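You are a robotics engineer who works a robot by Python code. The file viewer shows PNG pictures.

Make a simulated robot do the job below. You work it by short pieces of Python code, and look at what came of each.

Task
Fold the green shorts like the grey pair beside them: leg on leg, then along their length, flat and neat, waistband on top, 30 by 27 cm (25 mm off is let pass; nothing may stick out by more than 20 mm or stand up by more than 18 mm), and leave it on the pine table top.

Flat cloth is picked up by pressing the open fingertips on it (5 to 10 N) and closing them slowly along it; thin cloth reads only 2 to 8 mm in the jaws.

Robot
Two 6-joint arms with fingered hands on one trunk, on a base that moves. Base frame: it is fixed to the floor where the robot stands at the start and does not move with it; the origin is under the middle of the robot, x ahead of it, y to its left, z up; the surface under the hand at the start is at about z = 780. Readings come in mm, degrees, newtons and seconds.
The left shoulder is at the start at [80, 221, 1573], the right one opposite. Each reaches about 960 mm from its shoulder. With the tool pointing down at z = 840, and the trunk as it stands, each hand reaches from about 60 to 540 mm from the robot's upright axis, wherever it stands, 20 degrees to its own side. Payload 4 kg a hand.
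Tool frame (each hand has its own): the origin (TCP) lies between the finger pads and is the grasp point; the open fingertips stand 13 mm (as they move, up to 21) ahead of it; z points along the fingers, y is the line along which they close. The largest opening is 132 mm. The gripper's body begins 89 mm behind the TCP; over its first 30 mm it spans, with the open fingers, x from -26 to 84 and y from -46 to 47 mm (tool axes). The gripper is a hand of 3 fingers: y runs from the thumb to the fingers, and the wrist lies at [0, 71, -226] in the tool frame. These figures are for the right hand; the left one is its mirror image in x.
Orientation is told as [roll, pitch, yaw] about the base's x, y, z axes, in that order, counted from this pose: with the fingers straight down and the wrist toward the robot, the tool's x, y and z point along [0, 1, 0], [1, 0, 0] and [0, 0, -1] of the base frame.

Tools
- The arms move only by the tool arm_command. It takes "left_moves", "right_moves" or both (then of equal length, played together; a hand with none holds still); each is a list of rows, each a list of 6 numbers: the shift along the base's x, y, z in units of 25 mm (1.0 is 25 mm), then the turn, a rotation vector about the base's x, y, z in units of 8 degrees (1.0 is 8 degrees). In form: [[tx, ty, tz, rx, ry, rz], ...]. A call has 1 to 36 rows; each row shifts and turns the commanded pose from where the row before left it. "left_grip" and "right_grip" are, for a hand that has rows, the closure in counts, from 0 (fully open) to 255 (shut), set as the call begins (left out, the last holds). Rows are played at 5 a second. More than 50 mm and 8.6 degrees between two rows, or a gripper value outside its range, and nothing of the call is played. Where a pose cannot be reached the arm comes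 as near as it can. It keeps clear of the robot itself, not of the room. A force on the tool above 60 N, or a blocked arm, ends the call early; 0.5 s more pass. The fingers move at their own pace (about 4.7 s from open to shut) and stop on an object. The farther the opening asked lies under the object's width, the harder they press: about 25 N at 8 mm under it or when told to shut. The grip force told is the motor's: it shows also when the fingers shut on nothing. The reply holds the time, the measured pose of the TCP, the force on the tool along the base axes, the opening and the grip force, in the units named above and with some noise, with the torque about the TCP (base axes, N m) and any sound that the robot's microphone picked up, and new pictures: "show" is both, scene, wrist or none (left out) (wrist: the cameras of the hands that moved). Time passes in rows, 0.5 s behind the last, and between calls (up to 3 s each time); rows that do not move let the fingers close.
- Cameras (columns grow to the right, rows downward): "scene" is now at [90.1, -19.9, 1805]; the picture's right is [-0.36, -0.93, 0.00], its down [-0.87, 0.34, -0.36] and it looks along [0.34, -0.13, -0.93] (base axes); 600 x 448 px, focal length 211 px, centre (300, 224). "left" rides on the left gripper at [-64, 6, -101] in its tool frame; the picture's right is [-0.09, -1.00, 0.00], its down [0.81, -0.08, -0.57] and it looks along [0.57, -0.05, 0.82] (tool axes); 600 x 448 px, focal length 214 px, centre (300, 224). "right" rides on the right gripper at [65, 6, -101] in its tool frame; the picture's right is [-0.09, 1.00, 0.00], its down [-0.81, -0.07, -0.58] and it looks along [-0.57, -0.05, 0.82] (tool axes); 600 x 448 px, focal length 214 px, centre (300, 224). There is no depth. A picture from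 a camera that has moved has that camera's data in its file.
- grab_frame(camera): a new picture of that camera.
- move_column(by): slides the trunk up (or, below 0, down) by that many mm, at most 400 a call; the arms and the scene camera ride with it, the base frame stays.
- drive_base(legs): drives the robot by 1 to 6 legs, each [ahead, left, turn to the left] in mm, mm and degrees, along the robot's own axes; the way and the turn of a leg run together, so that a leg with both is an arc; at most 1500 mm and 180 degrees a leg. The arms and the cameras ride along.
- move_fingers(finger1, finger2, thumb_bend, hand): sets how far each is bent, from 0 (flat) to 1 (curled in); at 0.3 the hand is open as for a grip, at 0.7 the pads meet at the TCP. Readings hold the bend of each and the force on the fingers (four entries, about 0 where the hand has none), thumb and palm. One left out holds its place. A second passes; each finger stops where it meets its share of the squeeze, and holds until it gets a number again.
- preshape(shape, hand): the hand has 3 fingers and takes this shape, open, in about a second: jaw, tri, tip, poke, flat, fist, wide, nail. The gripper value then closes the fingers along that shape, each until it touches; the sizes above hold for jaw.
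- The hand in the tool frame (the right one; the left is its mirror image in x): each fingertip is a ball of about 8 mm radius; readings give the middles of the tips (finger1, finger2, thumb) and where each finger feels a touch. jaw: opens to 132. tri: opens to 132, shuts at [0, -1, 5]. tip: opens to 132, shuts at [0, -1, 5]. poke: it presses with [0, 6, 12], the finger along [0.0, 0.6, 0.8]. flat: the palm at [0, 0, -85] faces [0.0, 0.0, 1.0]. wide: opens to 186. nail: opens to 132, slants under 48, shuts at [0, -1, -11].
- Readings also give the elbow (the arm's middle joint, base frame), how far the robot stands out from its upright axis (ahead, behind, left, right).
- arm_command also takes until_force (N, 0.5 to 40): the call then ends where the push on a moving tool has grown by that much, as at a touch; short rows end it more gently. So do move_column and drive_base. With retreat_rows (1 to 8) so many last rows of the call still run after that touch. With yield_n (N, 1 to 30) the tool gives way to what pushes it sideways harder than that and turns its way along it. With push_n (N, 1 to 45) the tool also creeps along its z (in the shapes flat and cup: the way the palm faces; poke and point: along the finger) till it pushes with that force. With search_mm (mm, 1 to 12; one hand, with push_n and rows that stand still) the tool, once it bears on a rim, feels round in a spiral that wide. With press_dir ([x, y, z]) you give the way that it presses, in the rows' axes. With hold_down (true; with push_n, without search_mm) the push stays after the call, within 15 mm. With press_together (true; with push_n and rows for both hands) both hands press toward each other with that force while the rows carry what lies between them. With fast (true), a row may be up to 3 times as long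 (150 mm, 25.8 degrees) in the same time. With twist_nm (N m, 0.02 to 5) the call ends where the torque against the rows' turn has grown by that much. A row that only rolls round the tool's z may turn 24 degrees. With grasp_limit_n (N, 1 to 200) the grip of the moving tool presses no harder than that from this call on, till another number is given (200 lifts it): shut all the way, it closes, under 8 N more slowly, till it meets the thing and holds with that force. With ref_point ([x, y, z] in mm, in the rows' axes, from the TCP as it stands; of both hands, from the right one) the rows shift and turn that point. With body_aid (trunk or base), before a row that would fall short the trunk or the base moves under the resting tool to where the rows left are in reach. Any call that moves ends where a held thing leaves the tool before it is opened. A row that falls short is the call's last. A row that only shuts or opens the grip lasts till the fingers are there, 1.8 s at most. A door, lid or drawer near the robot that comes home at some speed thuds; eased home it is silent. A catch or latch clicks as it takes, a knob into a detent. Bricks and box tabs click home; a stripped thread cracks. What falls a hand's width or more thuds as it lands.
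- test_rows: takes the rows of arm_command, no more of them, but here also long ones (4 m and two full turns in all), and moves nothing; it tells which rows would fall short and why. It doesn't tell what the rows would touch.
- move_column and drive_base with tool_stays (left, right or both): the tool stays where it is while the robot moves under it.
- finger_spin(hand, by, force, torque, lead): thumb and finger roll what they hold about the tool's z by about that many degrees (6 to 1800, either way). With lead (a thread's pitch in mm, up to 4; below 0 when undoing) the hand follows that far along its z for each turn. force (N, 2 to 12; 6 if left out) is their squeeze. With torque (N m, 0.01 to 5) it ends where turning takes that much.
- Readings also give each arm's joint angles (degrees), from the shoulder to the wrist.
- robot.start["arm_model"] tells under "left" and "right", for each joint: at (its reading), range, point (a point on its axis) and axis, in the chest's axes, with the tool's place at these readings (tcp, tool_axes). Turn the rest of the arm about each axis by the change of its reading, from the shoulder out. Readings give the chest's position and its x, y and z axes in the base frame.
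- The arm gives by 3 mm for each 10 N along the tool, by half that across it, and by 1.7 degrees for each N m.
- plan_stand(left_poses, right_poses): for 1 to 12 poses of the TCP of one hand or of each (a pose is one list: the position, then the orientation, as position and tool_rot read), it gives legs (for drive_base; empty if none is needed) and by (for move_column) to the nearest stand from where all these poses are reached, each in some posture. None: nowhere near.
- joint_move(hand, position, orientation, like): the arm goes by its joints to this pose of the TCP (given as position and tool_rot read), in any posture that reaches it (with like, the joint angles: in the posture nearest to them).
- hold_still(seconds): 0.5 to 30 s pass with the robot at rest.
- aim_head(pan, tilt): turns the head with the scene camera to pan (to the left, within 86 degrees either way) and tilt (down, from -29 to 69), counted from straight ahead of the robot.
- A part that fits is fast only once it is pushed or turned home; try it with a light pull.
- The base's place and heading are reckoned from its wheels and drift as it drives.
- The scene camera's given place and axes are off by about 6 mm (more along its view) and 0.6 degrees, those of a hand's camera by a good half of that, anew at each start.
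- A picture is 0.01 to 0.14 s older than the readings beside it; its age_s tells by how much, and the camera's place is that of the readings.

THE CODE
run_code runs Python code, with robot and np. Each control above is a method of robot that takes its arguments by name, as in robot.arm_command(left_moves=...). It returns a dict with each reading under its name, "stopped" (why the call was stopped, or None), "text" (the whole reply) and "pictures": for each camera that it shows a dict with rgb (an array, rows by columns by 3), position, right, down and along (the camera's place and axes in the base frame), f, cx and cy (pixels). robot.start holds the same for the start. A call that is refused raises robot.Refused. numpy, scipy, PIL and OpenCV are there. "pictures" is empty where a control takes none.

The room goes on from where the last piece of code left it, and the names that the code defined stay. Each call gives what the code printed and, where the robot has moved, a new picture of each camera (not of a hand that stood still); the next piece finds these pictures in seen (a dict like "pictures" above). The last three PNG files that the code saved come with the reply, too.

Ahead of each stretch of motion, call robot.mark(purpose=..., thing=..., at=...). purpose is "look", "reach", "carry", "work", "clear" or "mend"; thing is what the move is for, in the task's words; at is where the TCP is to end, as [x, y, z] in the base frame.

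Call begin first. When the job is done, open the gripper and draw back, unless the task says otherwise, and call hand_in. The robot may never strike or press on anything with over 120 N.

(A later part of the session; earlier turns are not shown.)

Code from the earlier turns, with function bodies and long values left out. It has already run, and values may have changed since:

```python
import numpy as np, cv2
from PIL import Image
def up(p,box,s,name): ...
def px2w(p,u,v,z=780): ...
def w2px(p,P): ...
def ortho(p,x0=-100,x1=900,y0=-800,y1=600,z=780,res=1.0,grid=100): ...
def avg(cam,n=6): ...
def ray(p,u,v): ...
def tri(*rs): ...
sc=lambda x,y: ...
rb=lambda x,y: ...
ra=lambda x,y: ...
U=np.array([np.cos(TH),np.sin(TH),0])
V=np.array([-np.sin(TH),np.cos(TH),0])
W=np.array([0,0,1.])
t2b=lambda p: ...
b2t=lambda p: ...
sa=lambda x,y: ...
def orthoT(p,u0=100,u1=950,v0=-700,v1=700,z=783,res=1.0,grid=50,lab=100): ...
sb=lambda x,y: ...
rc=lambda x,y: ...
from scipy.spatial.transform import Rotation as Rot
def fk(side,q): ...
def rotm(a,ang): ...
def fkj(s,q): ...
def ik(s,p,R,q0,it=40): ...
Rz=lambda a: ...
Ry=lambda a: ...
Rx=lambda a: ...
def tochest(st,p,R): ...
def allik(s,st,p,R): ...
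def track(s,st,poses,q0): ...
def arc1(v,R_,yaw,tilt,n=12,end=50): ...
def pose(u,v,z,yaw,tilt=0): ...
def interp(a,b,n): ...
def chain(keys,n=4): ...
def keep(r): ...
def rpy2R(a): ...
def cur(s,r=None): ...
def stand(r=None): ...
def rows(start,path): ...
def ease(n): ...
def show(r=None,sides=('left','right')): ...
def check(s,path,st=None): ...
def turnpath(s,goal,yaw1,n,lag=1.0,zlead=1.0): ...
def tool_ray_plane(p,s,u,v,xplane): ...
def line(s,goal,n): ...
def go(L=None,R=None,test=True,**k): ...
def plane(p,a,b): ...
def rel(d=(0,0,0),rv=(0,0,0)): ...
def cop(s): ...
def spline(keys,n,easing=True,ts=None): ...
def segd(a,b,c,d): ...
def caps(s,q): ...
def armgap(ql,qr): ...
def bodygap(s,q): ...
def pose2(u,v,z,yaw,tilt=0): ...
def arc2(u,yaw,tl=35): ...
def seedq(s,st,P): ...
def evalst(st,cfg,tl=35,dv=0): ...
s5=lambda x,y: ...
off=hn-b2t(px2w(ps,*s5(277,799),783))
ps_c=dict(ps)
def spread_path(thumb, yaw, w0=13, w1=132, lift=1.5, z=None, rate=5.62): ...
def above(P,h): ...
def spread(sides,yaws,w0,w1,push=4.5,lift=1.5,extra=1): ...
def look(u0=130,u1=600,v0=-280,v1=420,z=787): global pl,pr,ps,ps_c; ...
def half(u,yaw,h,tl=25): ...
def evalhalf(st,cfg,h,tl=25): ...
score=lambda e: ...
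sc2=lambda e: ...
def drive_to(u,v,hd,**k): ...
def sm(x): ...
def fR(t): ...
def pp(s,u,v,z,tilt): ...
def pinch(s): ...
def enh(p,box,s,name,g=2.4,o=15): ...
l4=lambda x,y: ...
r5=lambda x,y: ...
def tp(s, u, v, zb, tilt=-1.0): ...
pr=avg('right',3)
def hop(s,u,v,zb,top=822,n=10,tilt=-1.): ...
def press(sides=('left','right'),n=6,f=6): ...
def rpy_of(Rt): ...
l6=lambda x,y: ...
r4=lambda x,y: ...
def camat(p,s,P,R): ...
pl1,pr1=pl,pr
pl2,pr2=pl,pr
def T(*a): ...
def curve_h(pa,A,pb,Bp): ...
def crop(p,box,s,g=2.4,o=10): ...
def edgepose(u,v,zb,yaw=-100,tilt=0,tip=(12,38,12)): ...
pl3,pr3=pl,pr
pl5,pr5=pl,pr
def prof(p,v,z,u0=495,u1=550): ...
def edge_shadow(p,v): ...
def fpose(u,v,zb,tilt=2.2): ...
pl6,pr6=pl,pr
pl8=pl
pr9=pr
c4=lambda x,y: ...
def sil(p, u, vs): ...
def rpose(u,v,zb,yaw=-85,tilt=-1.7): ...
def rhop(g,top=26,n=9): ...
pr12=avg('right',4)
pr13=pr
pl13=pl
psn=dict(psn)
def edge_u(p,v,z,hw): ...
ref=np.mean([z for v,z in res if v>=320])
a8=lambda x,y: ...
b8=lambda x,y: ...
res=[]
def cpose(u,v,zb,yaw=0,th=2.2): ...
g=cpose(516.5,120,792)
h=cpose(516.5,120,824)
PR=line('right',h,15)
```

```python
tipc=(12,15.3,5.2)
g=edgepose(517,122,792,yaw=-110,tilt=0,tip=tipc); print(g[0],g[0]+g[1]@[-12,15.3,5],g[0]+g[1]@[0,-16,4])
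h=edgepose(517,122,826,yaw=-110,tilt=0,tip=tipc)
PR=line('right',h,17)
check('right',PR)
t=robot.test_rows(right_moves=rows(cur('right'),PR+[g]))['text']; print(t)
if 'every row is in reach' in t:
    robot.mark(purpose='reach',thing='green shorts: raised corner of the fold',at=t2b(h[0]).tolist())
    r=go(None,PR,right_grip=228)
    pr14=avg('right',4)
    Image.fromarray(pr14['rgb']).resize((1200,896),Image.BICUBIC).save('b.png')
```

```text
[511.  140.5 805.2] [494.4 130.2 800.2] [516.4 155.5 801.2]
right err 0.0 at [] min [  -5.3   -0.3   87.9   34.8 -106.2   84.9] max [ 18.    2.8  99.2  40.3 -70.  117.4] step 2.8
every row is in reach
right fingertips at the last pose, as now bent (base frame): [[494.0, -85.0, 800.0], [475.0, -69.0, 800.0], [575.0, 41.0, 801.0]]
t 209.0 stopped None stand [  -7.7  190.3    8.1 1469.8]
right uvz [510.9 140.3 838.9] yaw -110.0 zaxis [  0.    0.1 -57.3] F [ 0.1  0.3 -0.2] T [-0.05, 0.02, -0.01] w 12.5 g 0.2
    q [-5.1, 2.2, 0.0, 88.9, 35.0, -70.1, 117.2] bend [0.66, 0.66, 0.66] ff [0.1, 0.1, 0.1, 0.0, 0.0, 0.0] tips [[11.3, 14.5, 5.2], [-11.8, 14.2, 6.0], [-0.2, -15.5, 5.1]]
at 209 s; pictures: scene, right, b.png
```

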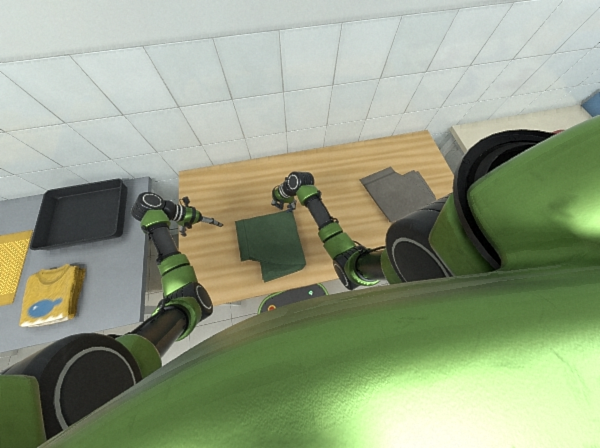

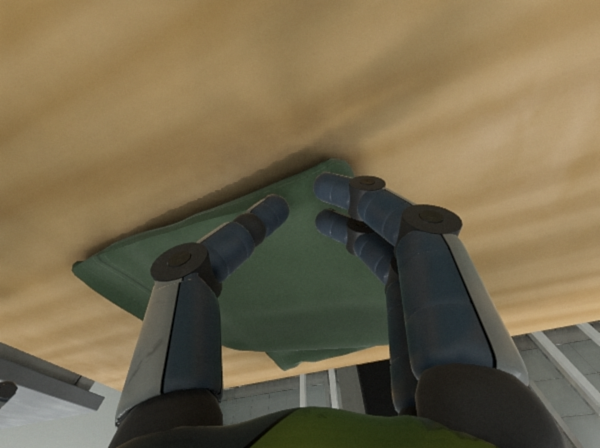

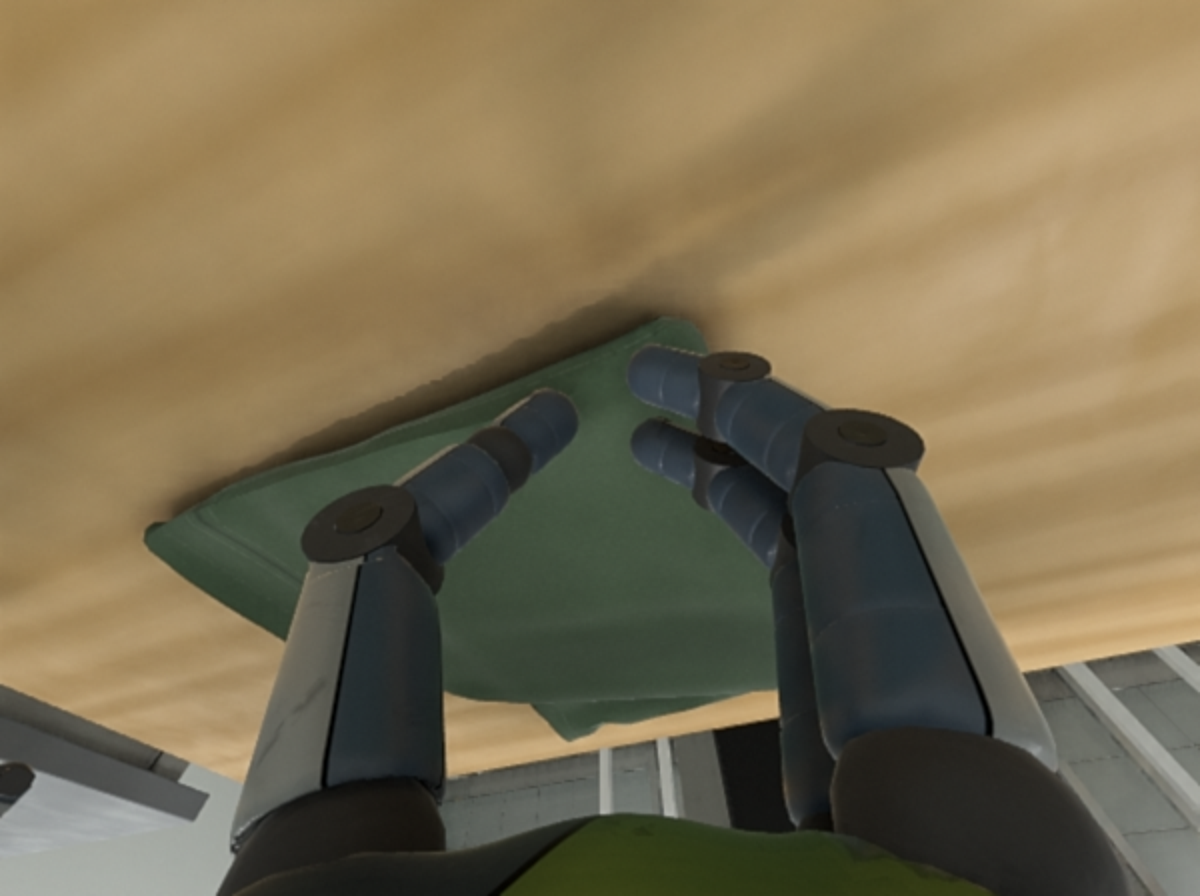

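```python
print('corner before',T((pr14,662,317),(pr12,*a8(620,222))),T((pr14,662,317),(pr13,*b8(480,832))))
g=edgepose(517,121.5,792,yaw=-110,tilt=0,tip=(11.3,14.5,5.2))
robot.mark(purpose='work',thing='green shorts: press the corner of the fold flat',at=t2b(g[0]).tolist())
r=go(None,line('right',g,6))
r=press(('right',),n=9,f=10)
pr15=avg('right',2)
robot.mark(purpose='clear',thing='green shorts',at=t2b(h[0]).tolist())
r=go(None,line('right',(h[0]+[0,0,2],h[1]),6))
pr16=avg('right',5)
Image.fromarray(np.vstack([np.array(crop(p,(190,130,390,230),5,2.2)) for p in (pr14,pr15,pr16)])).save('b.png')
```

```text
corner before ([520.3, 115.8, 797.0], [2.6, 2.6]) ([524.1, 113.8, 813.6], [0.5, 0.5])
t 210.7 stopped None stand [  -7.8  190.3    8.1 1469.8]
right uvz [511.5 139.  805.9] yaw -110.0 zaxis [ -0.1   0.1 -57.3] F [-0.4  0.1  1.7] T [-0.07, -0.04, 0.0] w 12.3 g 0.1
    q [-4.9, 3.1, 0.0, 82.4, 36.3, -65.7, 113.5] bend [0.66, 0.66, 0.66] ff [0.0, 0.1, 0.0, 0.1, 0.0, 0.1] tips [[11.3, 14.5, 5.2], [-13.3, 14.9, 4.7], [-0.2, -15.5, 5.1]]
t 213.3 stopped None stand [  -9.2  190.2    8.1 1469.9]
right uvz [511.7 139.5 800.8] yaw -109.9 zaxis [ -0.2  -0.  -57.3] F [-1.6 -1.5 12.2] T [-0.07, 0.19, 0.0] w 14.1 g 0.1
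    q [-5.0, 3.6, 0.0, 80.8, 36.5, -65.1, 113.1] bend [0.66, 0.66, 0.65] ff [0.0, 0.0, 0.0, 0.1, 0.0, 0.0] tips [[11.3, 14.5, 5.2], [-13.3, 14.9, 4.7], [0.4, -16.1, 4.0]]
t 214.9 stopped None stand [  -7.7  190.3    8.1 1469.8]
right uvz [510.1 139.9 836.7] yaw -110.0 zaxis [  0.    0.1 -57.3] F [-0.4 -0.  -0.8] T [-0.01, -0.06, 0.0] w 12.3 g 0.1
    q [-5.1, 2.2, 0.0, 88.6, 35.0, -70.0, 117.0] bend [0.66, 0.65, 0.66] ff [0.0, 0.1, 0.1, 0.0, 0.0, 0.1] tips [[12.4, 15.0, 6.3], [-11.9, 15.5, 6.4], [0.4, -16.1, 4.0]]
at 215 s; pictures: scene, b.png
```

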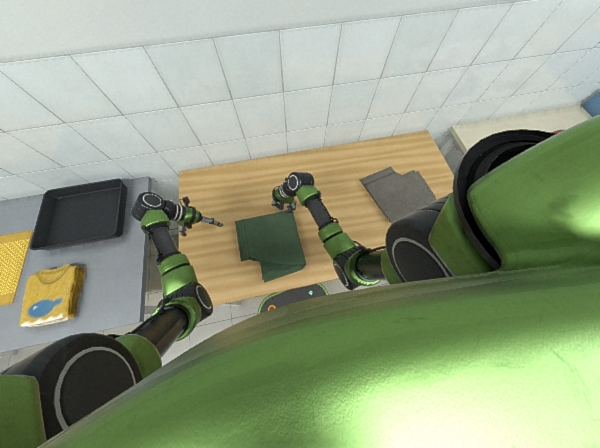

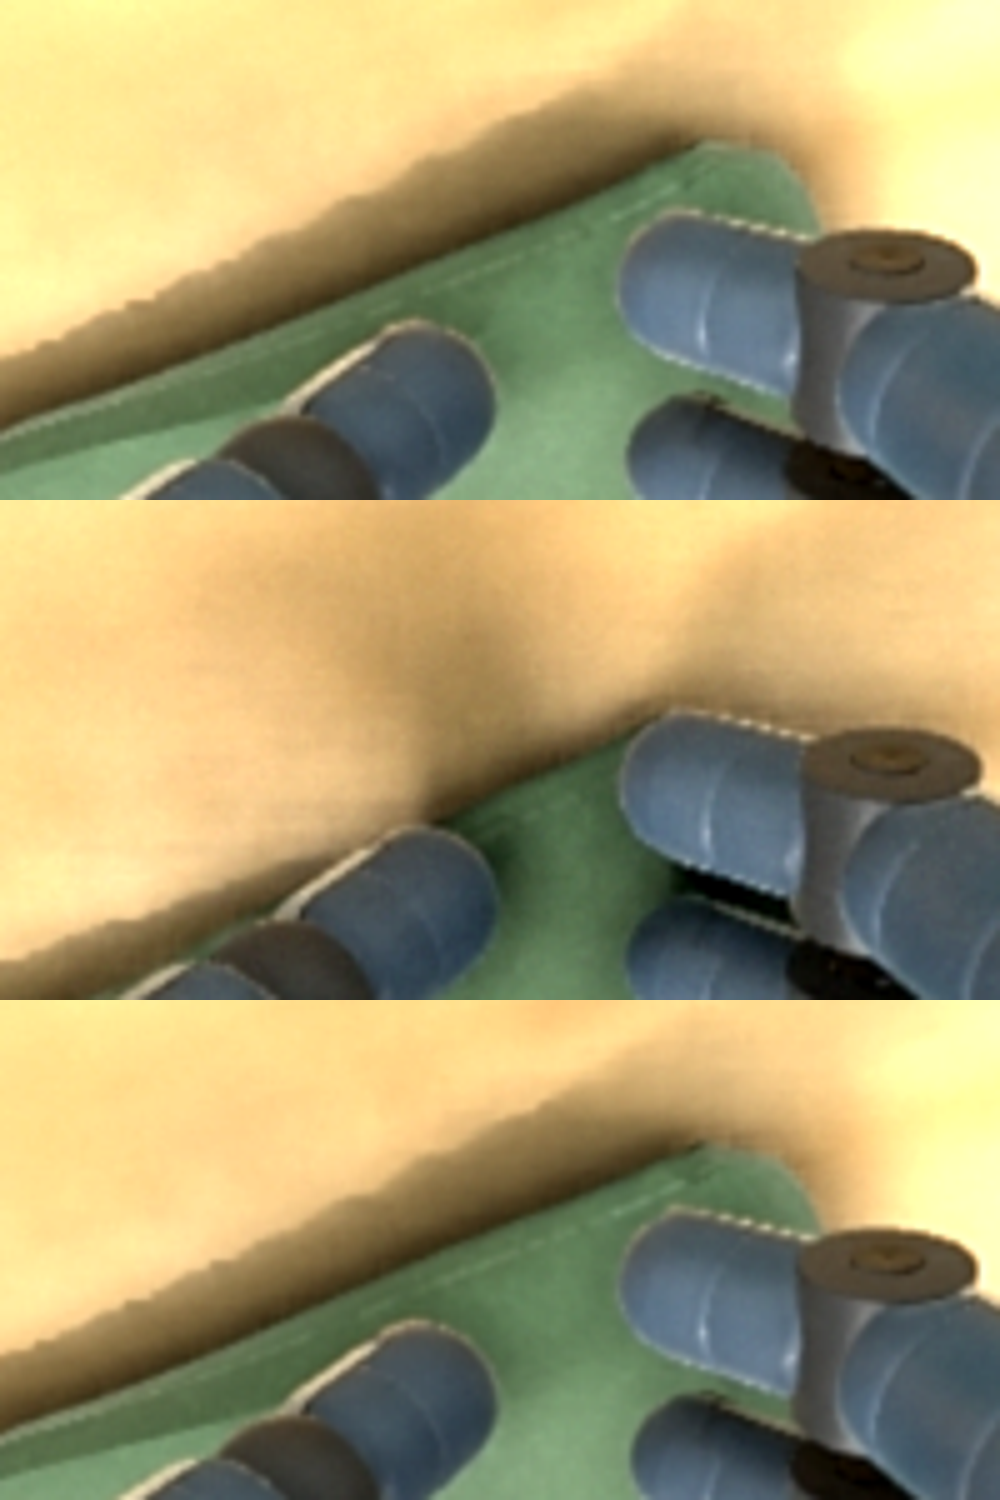

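```python
gR=pose2(470,-20,890,-100,0)
robot.mark(purpose='clear',thing='green shorts',at=t2b(gR[0]).tolist())
b=cur('right')
PR=spline([b,(b[0]+[-6,-30,26],b[1]),gR],14,ts=[0,.35,1])
r=go(None,PR,right_grip=0)
look(130,600,-100,500,793); pr17=pr
for p,n in ((pr14,'before'),(pr16,'after')):
    c=b2t(p['position']); o=[]
    for v in (120,130,145,160,180,200,220):
        ue,us_=edge_shadow(p,v); s=(c[0]-ue)/(c[2]-781.5); o.append((v,round(float((us_-ue)/(s+.45)),1)))
    print(n,o)
q=w2px(pr17,t2b([515,130,800])); x0,y0=int(q[0])-70,max(0,int(q[1])-35); print(x0,y0)
Image.fromarray(np.vstack([np.array(crop(pr16,(260,140,380,210),8,2.6)),np.array(crop(pr17,(x0,y0,x0+120,y0+70),8,2.6))])).save('b.png')
```

```text
t 218.2 stopped None stand [  -7.8  189.7    8.2 1469.8]
right uvz [470.7 -20.  890.3] yaw -100.4 zaxis [  0.1   0.2 -57.3] F [-0.5  0.5  0.1] T [-0.12, -0.05, -0.01] w 132.0 g 0.1
    q [19.7, -2.8, 0.0, 103.0, 40.7, -98.4, 95.6] bend [0.3, 0.29, 0.28] ff [0.0, 0.0, 0.0, 0.1, 0.0, 0.0] tips [[12.1, 73.7, 5.0], [-12.1, 73.7, 4.9], [0.1, -74.6, 3.7]]
before [(120, 4.4), (130, 18.7), (145, 17.8), (160, 16.6), (180, 30.0), (200, 40.5), (220, 35.2)]
after [(120, 4.7), (130, 18.1), (145, 16.7), (160, 15.8), (180, 30.4), (200, 39.8), (220, 35.3)]
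56 123
at 218 s; pictures: scene, right, a.png, b.png
```

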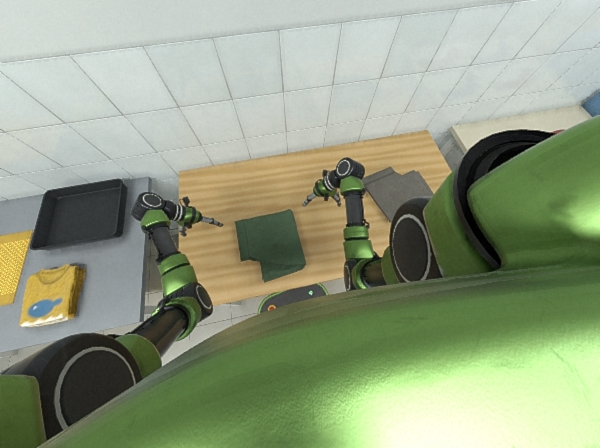

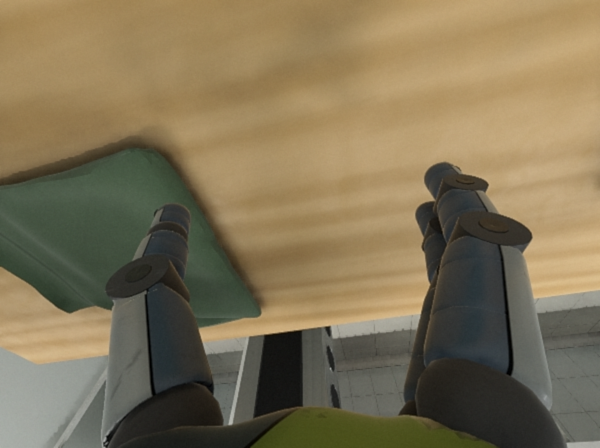

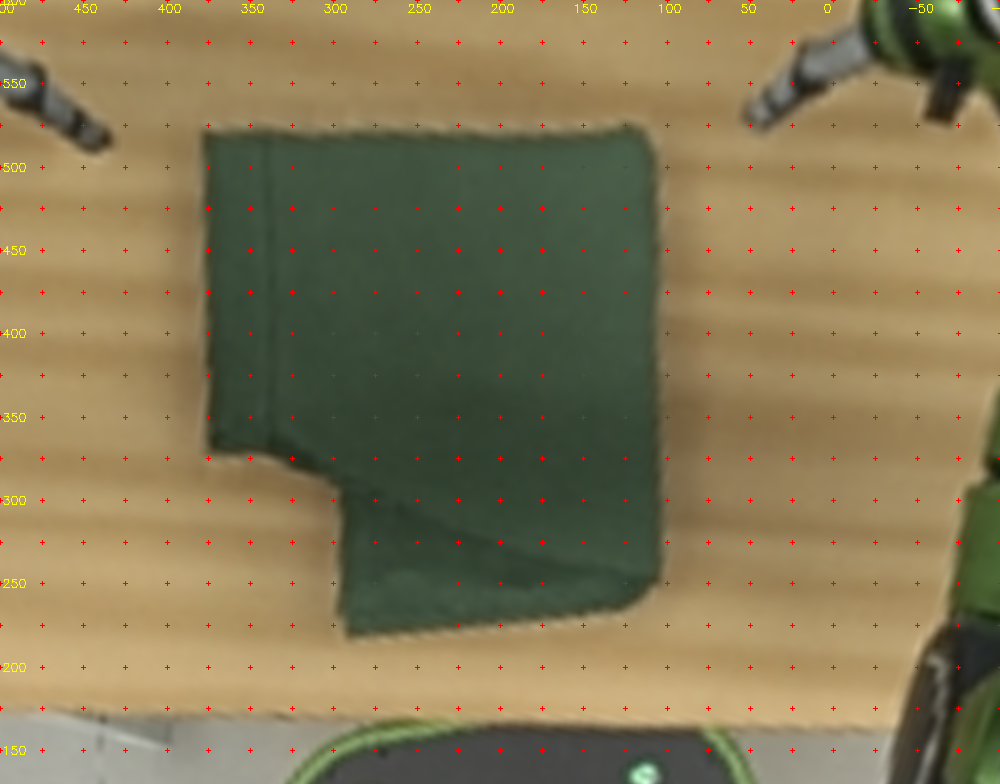

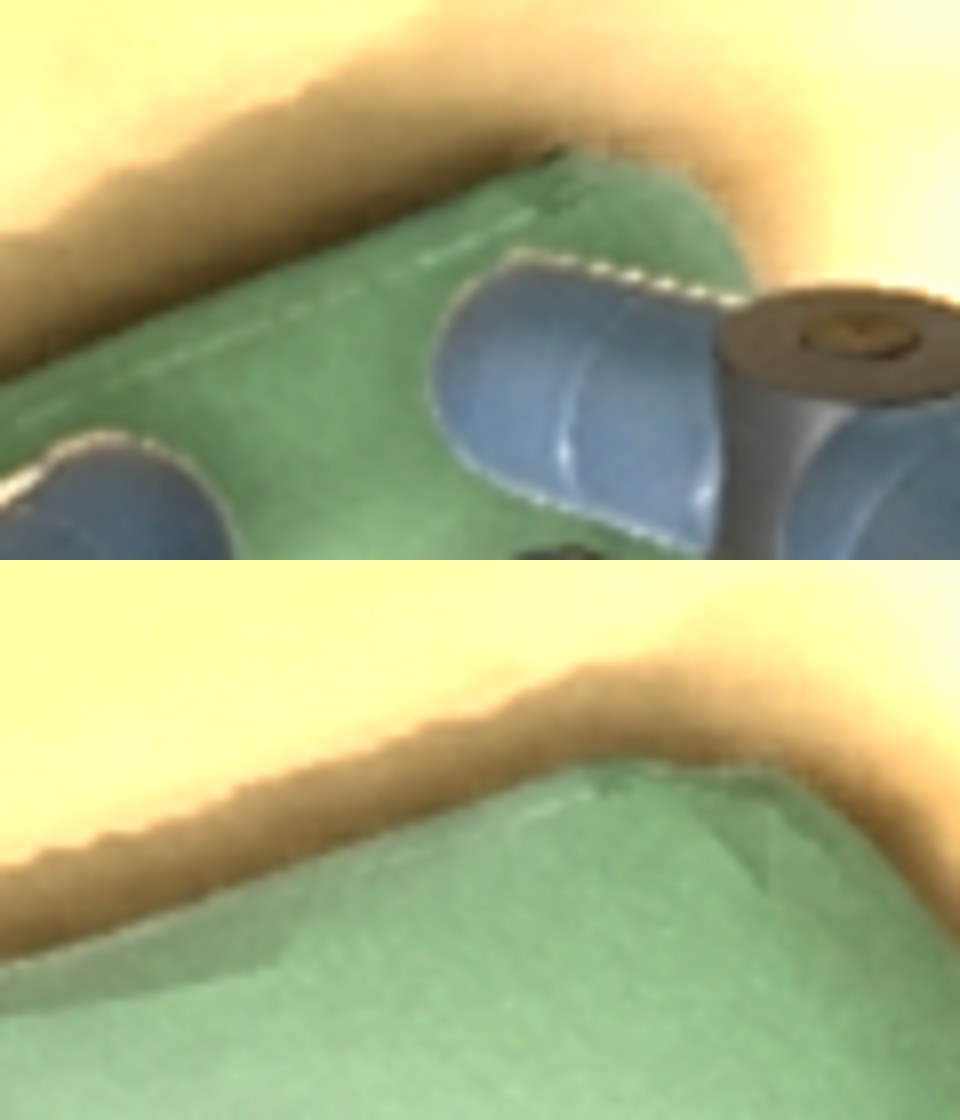

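```python
a9=lambda x,y:(2*(260+x/8),2*(140+y/8)); b9=lambda x,y:(2*(x0+x/8),2*(y0+(y-560)/8))
print('stitch end',T((pr16,*a9(536,211)),(pr17,*b9(592,791))))
im=orthoT(ps_c,180,580,60,420,z=790,res=0.5,grid=0).astype(float)
m=((im[...,1]-im[...,0])>-8)&(im.sum(2)<330)
n,lab,st,_=cv2.connectedComponentsWithStats(m.astype(np.uint8)); k=1+st[1:,4].argmax()
pts=np.argwhere(lab==k)[:,::-1].astype(np.float32); print('size',np.array(cv2.minAreaRect(pts)[1])*.5)
print('grey top corner',T((pr13,1088,512),(pr9,1138,482)))
Image.fromarray(orthoT(ps_c,130,700,-650,450,z=790,res=1.0,grid=50,lab=100)).save('a.png')
```

```text
stitch end ([519.5, 116.8, 807.7], [0.6, 0.6])
size [306.9 275.9]
grey top corner ([344.5, -331.9, 790.2], [0.2, 0.2])
at 218 s; pictures: a.png
```

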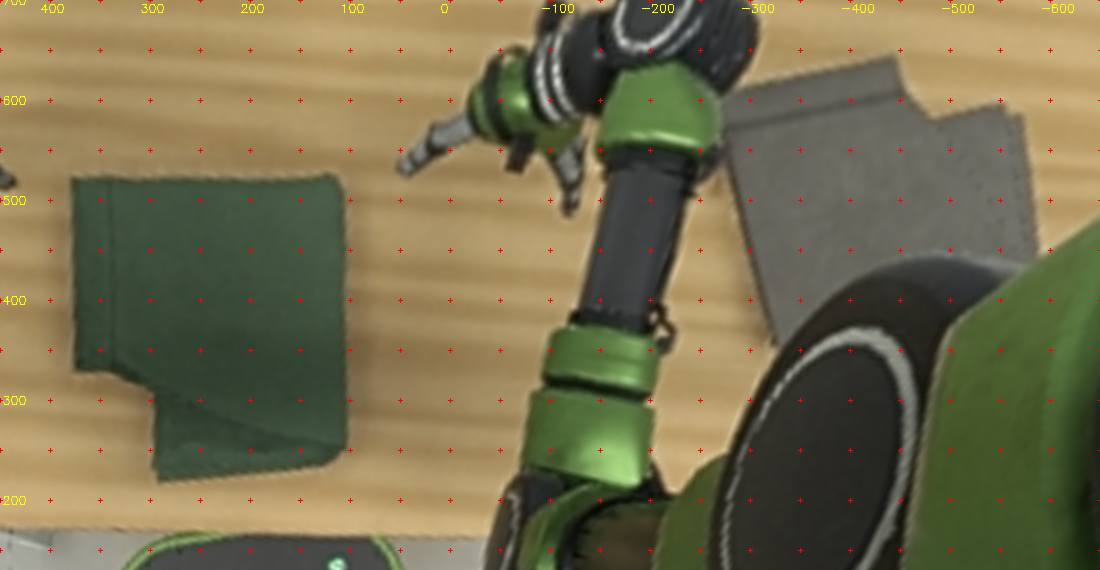

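```python
print('after first pats',T((pr1,2*(200+555/7),2*(100+250/7)),(pr2,2*(40+442/7),2*(90+228/7))))
print('after waist press',T((pl8,2*(480+650/8),2*(145+277/8)),(pr9,2*(10+430/8),2*(10+(752-560)/8))))
tiles=[]
for p,n in ((pr1,'pr1'),(pr2,'pr2'),(pr3,'pr3'),(pr5,'pr5'),(pr6,'pr6'),(pl6,'pl6'),(pl8,'pl8'),(pr9,'pr9'),(pr12,'pr12'),(pr13,'pr13'),(pr16,'pr16'),(pr17,'pr17')):
    im=np.clip((orthoT(p,480,540,90,160,z=805,res=0.2,grid=10,lab=10).astype(float)-10)*2.3,0,255).astype(np.uint8)[:300,:350].copy()
    c=b2t(p['position']); cv2.putText(im,f"{n} {c.round(0)}",(30,290),cv2.FONT_HERSHEY_SIMPLEX,.5,(255,255,255),1); tiles.append(im)
Image.fromarray(np.vstack([np.hstack(tiles[i:i+4]) for i in (0,4,8)])).save('a.png')
```

```text
after first pats ([522.5, 121.9, 806.1], [0.3, 0.3])
after waist press ([523.1, 128.0, 802.5], [2.8, 2.8])
at 218 s; pictures: a.png
```

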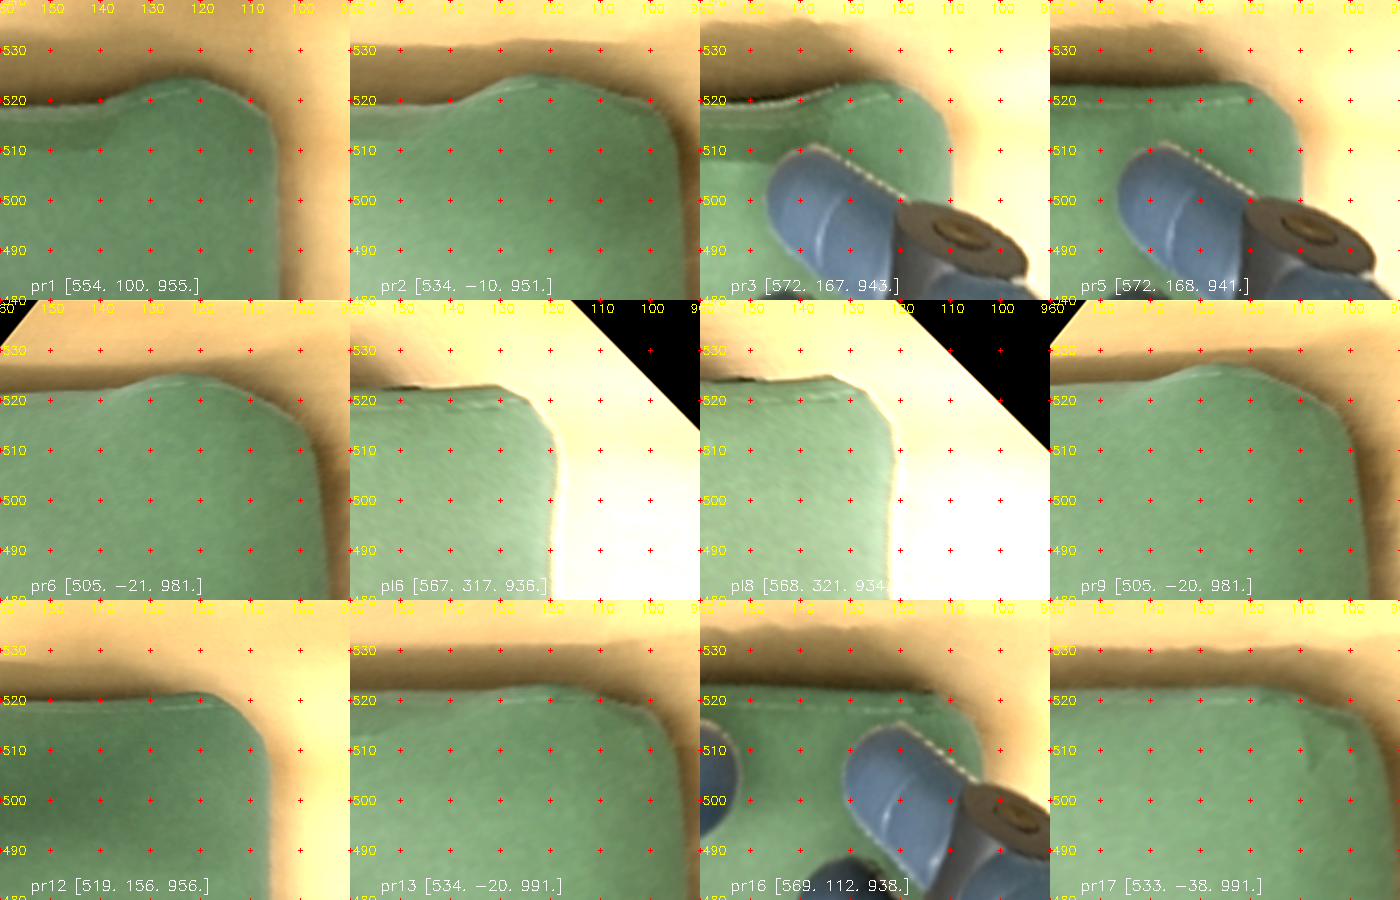

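```python
tipc=(11.8,14.8,5.5)
g=edgepose(515,112.5,791,yaw=-97,tilt=0,tip=tipc); print(g[0],g[0]+g[1]@[-12,15,5.5],g[0]+g[1]@[0,-16,4.5])
h=edgepose(515,112.5,826,yaw=-97,tilt=0,tip=tipc)
robot.mark(purpose='mend',thing='green shorts: corner of the fold that springs up',at=t2b(g[0]).tolist())
r=go(None,line('right',h,17),right_grip=228)
pr18=avg('right',5)
Image.fromarray(np.array(crop(pr18,(230,120,410,240),6,2.3))).save('b.png')
```

```text
[505.1 128.6 804.5] [491.4 115.2 799. ] [507.  144.5 800. ]
t 222.1 stopped None stand [  -7.5  190.3    8.1 1469.8]
right uvz [505.5 128.9 839.4] yaw -97.1 zaxis [ -0.   -0.4 -57.3] F [ 0.1 -0.3 -0.2] T [0.05, -0.01, -0.01] w 14.1 g 0.1
    q [-2.9, 3.3, 0.0, 87.8, 38.1, -79.4, 104.7] bend [0.66, 0.66, 0.66] ff [0.1, 0.1, 0.1, 0.1, 0.1, 0.0] tips [[12.5, 14.9, 4.6], [-12.4, 15.0, 5.0], [0.5, -15.0, 3.1]]
at 222 s; pictures: scene, right, b.png
```

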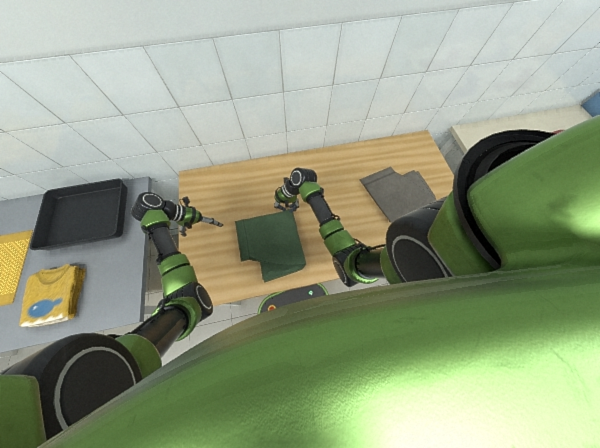

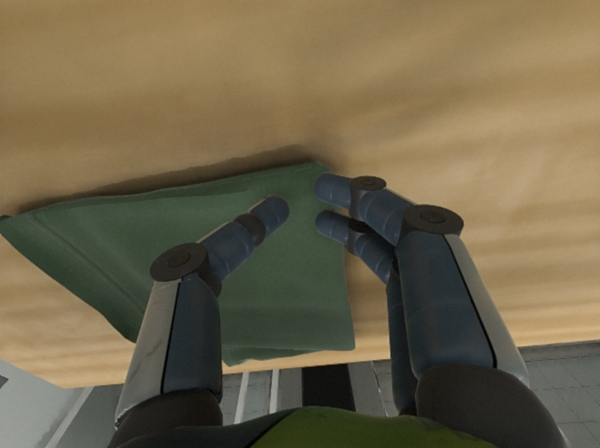

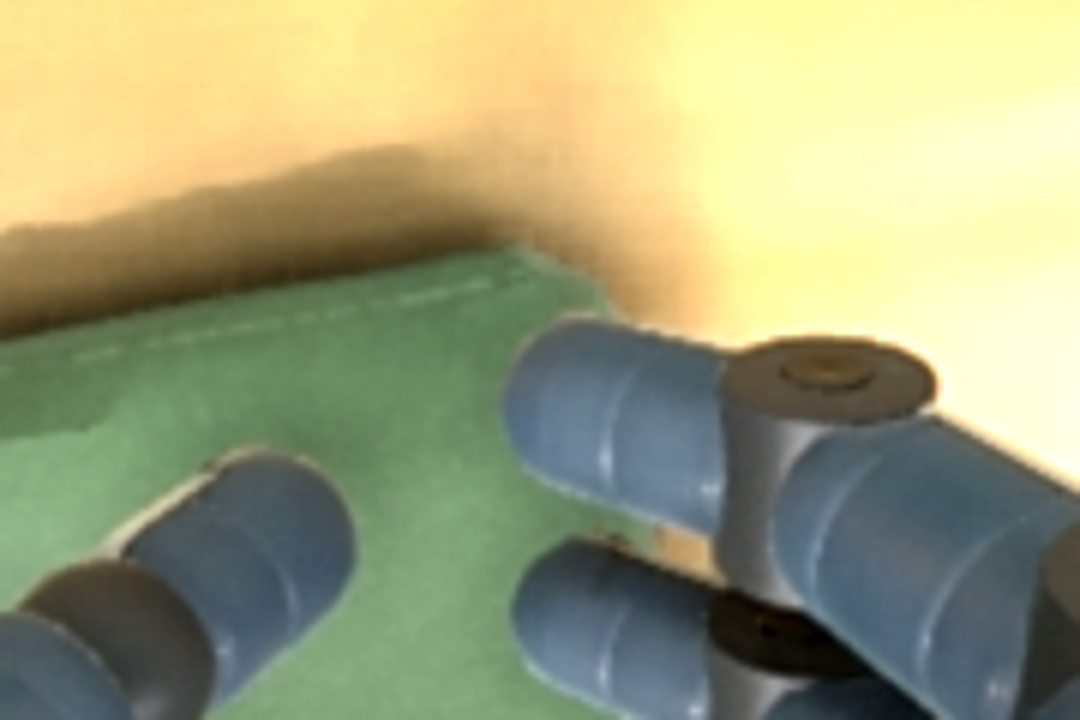

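```python
print([b2t(px2w(pr18,230+x/6,120+y/6,z)).round(1).tolist() for x,y,z in ((492,283,807.6),(520,245,805),(590,280,797),(615,310,795))])
g=edgepose(515,113,791,yaw=-97,tilt=0,tip=(12.5,14.9,4.6))
r=go(None,line('right',g,7))
r=press(('right',),n=13,f=11)
pr19=avg('right',3)
robot.mark(purpose='clear',thing='green shorts',at=t2b(h[0]).tolist())
r=go(None,line('right',(h[0]+[.5,0,2.5],h[1]),6))
pr20=avg('right',5)
Image.fromarray(np.vstack([np.array(crop(p,(200,130,400,225),5,2.2)) for p in (pr18,pr19,pr20)])).save('b.png')
```

```text
[[519.3, 117.7, 807.6], [521.8, 114.1, 805.0], [513.3, 106.8, 797.0], [508.2, 104.3, 795.0]]
t 224.1 stopped None stand [  -7.9  190.3    8.1 1469.8]
right uvz [504.5 129.1 804.5] yaw -97.0 zaxis [  0.1  -0.  -57.3] F [ 0.3 -0.   3.7] T [-0.11, 0.06, 0.03] w 14.1 g 0.0
    q [-2.8, 4.0, 0.0, 81.1, 39.3, -74.6, 100.6] bend [0.66, 0.66, 0.66] ff [0.0, 0.0, 0.1, 0.1, 0.1, 0.1] tips [[12.5, 14.9, 4.6], [-12.4, 15.0, 5.0], [0.5, -15.0, 3.1]]
t 226.9 stopped None stand [  -9.1  190.4    8.1 1469.8]
right uvz [504.8 129.3 801.9] yaw -96.9 zaxis [ -0.   -0.1 -57.3] F [-1.1 -0.1 11.5] T [-0.13, 0.09, 0.0] w 15.0 g 0.1
    q [-2.8, 4.3, 0.0, 80.2, 39.4, -74.3, 100.2] bend [0.66, 0.66, 0.65] ff [0.1, 0.0, 0.0, 0.0, 0.0, 0.0] tips [[12.5, 14.9, 4.6], [-12.4, 15.0, 5.0], [0.5, -15.0, 3.1]]
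t 228.7 stopped None stand [  -7.6  190.2    8.1 1469.8]
right uvz [504.5 127.9 837.5] yaw -97.0 zaxis [  0.    0.  -57.3] F [-0.3 -0.3 -0.7] T [0.07, -0.08, -0.01] w 13.0 g 0.1
    q [-2.6, 3.2, 0.0, 87.6, 38.6, -79.3, 104.1] bend [0.66, 0.66, 0.66] ff [0.0, 0.1, 0.0, 0.0, 0.0, 0.0] tips [[12.5, 14.9, 4.6], [-12.4, 15.0, 5.0], [0.0, -15.4, 5.2]]
at 229 s; pictures: scene, b.png
```

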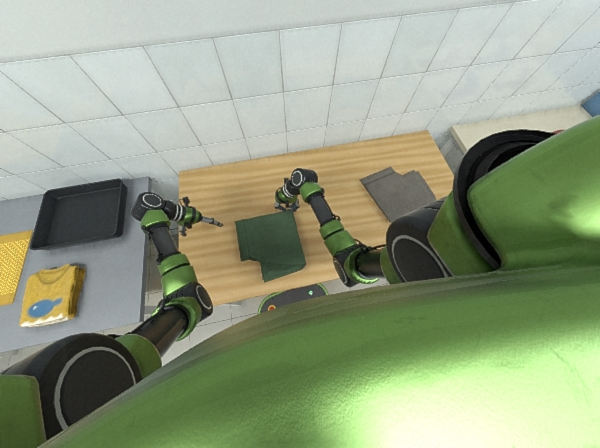

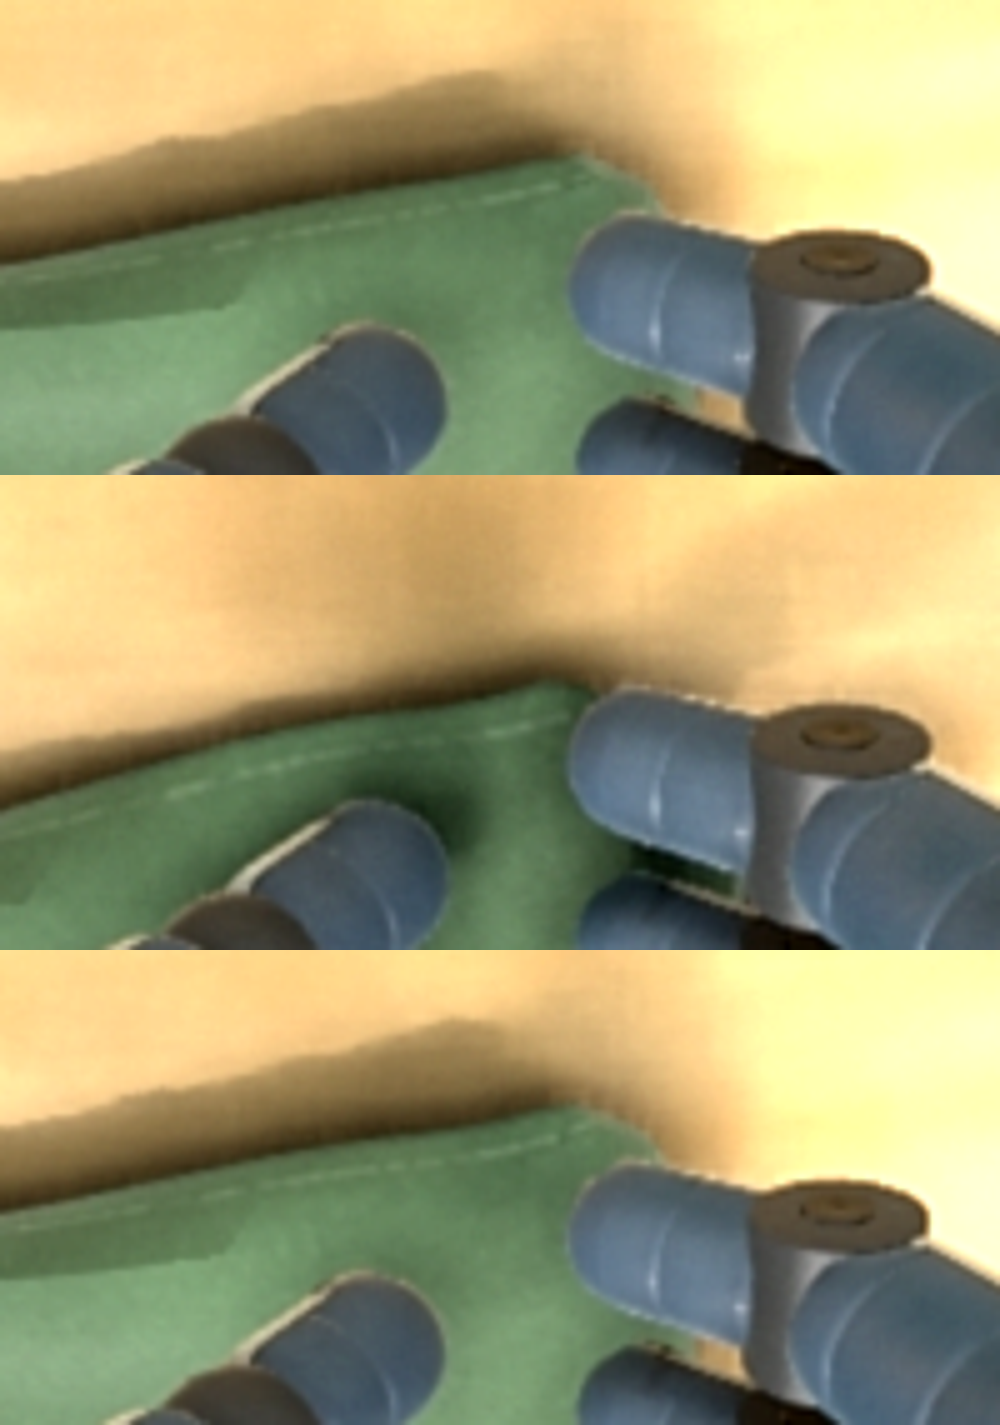

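```python
def seam_v(p,u,z,v0=325,v1=352):
    vs=np.arange(v0,v1,.2); P=np.array([[t2b([uu,v,z]) for v in vs] for uu in np.arange(u-6,u+6.1,1)])
    q=w2px(p,P).astype(np.float32)
    if q[...,0].min()<1 or q[...,0].max()>598: return np.nan
    c=cv2.remap(p['rgb'].astype(np.float32),q[...,0],q[...,1],cv2.INTER_CUBIC).mean(0)[:,1]
    c=c-np.convolve(np.pad(c,25,'edge'),np.ones(51)/51,'valid'); return round(float(vs[c.argmin()]),1)
for u in (505,490,470,450):
    print(u,[(n,seam_v(p,u,787),round(float((b2t(p['position'])[1]-338)/(b2t(p['position'])[2]-787)),2)) for p,n in ((pr12,'r12'),(pr16,'r16'),(pr17,'r17'),(pr20,'r20'),(pl13,'l13'))])
print('scene',[seam_v(ps_c,u,787) for u in (490,470,450)])
```

```text
505 [('r12', 348.6, -1.07), ('r16', 330.8, -1.5), ('r17', nan, -1.84), ('r20', 345.0, -1.48), ('l13', 336.6, 0.84)]
490 [('r12', 347.0, -1.07), ('r16', 351.8, -1.5), ('r17', nan, -1.84), ('r20', 351.8, -1.48), ('l13', 337.8, 0.84)]
470 [('r12', 345.6, -1.07), ('r16', 325.0, -1.5), ('r17', 351.8, -1.84), ('r20', 350.4, -1.48), ('l13', 337.2, 0.84)]
450 [('r12', 345.0, -1.07), ('r16', 325.0, -1.5), ('r17', 351.8, -1.84), ('r20', 349.8, -1.48), ('l13', 337.4, 0.84)]
scene [340.2, 338.6, 339.6]
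at 229 s; pictures: none, as the robot has not moved
```

```python
def toolcam(side):
    if side=='right': pos=np.array([65,6,-101.]); 
    else: pos=np.array([-64,6,-101.])
    p=avg(side,1); P,R=cur(side); B=np.array([U,V,W]).T; M=(B@R).T
    return dict(position=M@(np.array(p['position'])-t2b(P)),right=M@np.array(p['right']),down=M@np.array(p['down']),along=M@np.array(p['along']),f=p['f'],cx=p['cx'],cy=p['cy'])
tcR=toolcam('right'); tcL=toolcam('left'); print(tcR); print(tcL)
def circ(tc,c,r=8):
    d=np.array(c,float)-tc['position']; D=np.linalg.norm(d); d/=D; a=np.cross(d,[0,0,1.]); a/=np.linalg.norm(a); b=np.cross(d,a)
    t=np.linspace(0,2*np.pi,48); s=r/D
    return w2px(tc,tc['position']+D*(np.sqrt(1-s*s)*d+s*(np.cos(t)[:,None]*a+np.sin(t)[:,None]*b)))
tiles=[]
for p,tc,tips in ((pr17,tcR,[(12,74,5),(-12,74,5),(0,-75,4)]),(pr20,tcR,[(12.2,15,5),(-12.2,15,5),(0,-15.5,4)]),(pl13,tcL,[(-12,74,5),(12,74,5),(0,-75,4)])):
    row=[]
    for c in tips:
        q=circ(tc,c); m=q.mean(0); x,y=int(m[0])-25,int(m[1])-25
        im=np.array(crop(p,(x,y,x+50,y+50),8,2.0))
        for k in q: cv2.circle(im,(int((k[0]-x+.5)*8),int((k[1]-y+.5)*8)),1,(255,0,0),-1)
        row.append(im)
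    tiles.append(np.hstack(row))
Image.fromarray(np.vstack(tiles)).save('b.png')
```

```text
{'position': array([  64.8,    6.2, -100.9]), 'right': array([-0.1,  1. ,  0. ]), 'down': array([-0.8, -0.1, -0.6]), 'along': array([-0.6, -0.1,  0.8]), 'f': 214.2, 'cx': 300.0, 'cy': 224.0}
{'position': array([ -64.1,    6.6, -100.6]), 'right': array([-0.1, -1. , -0. ]), 'down': array([ 0.8, -0.1, -0.6]), 'along': array([ 0.6, -0.1,  0.8]), 'f': 214.2, 'cx': 300.0, 'cy': 224.0}
at 229 s; pictures: b.png
```

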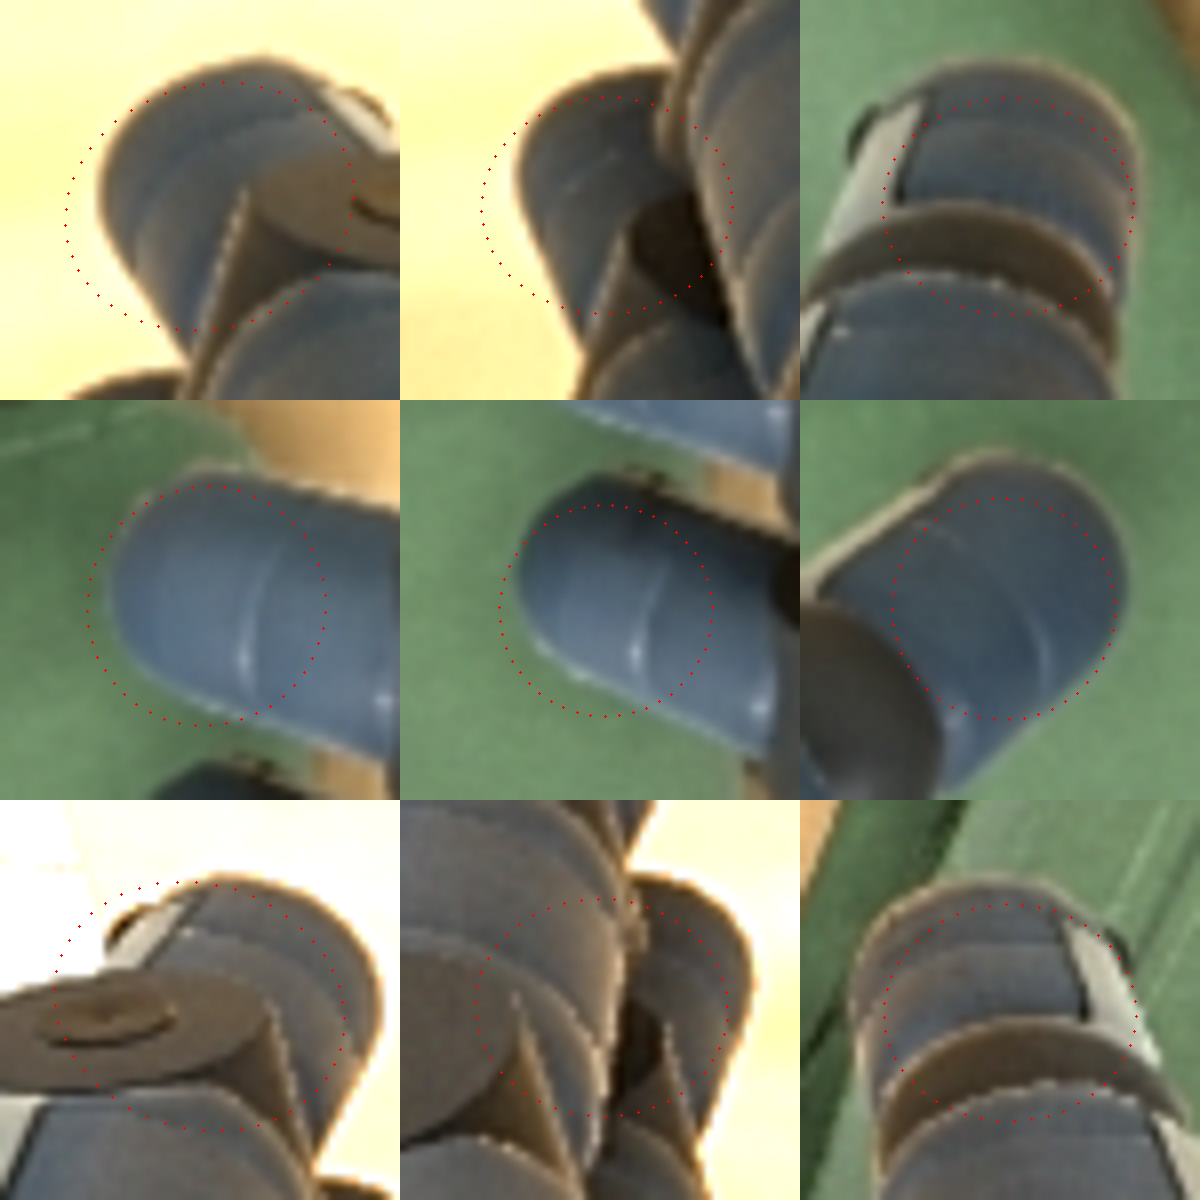

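```python
gR=pose2(460,-30,900,-100,0)
robot.mark(purpose='clear',thing='green shorts',at=t2b(gR[0]).tolist())
b=cur('right')
PR=spline([b,(b[0]+[-6,-30,28],b[1]),gR],14,ts=[0,.35,1])
r=go(None,PR,right_grip=0); show()
look(130,600,-100,500,793); pr21=pr
im=orthoT(ps_c,180,580,60,420,z=792,res=0.5,grid=0).astype(float)
m=((im[...,1]-im[...,0])>-8)&(im.sum(2)<330)
n,lab,st,_=cv2.connectedComponentsWithStats(m.astype(np.uint8)); k=1+st[1:,4].argmax()
pts=np.argwhere(lab==k)[:,::-1].astype(np.float32); print('size',np.array(cv2.minAreaRect(pts)[1])*.5)
q=w2px(pr21,t2b([515,130,800])); x0,y0=int(q[0])-70,max(0,int(q[1])-35); print(x0,y0)
Image.fromarray(np.vstack([np.array(crop(pr20,(240,140,360,210),8,2.6)),np.array(crop(pr21,(x0,y0,x0+120,y0+70),8,2.6))])).save('b.png')
```

```text
t 232.1 stopped None stand [  -7.9  189.8    8.2 1469.8]
right uvz [460.  -30.  900.1] yaw -100.1 zaxis [  0.2   0.4 -57.3] F [-0.2  0.7  0.2] T [-0.11, 0.01, -0.02] w 132.0 g 0.1
    q [21.7, -3.9, 0.0, 105.7, 41.3, -101.1, 94.9] bend [0.3, 0.3, 0.24] ff [0.0, 0.0, 0.1, 0.1, 0.0, 0.0] tips [[12.1, 73.9, 4.7], [-11.4, 74.8, 5.3], [0.0, -75.9, 3.3]]
t 232.1 stopped None stand [  -7.9  189.8    8.2 1469.8]
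left uvz [480.4 494.9 880.1] yaw 88.7 zaxis [ -0.   -0.3 -57.3] F [-0.9 -0.8  0.6] T [0.09, -0.17, 0.03] w 132.0 g 0.0
    q [10.3, 13.2, 0.0, 82.0, 39.5, -106.5, 78.0] bend [0.3, 0.3, 0.28] ff [0.0, 0.0, 0.1, 0.1, 0.1, 0.0] tips [[-11.6, 74.7, 5.4], [10.9, 73.5, 6.3], [0.1, -75.3, 4.0]]
right uvz [460.  -30.  900.1] yaw -100.1 zaxis [  0.2   0.4 -57.3] F [-0.2  0.7  0.2] T [-0.11, 0.01, -0.02] w 132.0 g 0.1
    q [21.7, -3.9, 0.0, 105.7, 41.3, -101.1, 94.9] bend [0.3, 0.3, 0.24] ff [0.0, 0.0, 0.1, 0.1, 0.0, 0.0] tips [[12.1, 73.9, 4.7], [-11.4, 74.8, 5.3], [0.0, -75.9, 3.3]]
size [305.4 275.2]
46 110
at 232 s; pictures: scene, right, a.png, b.png
```

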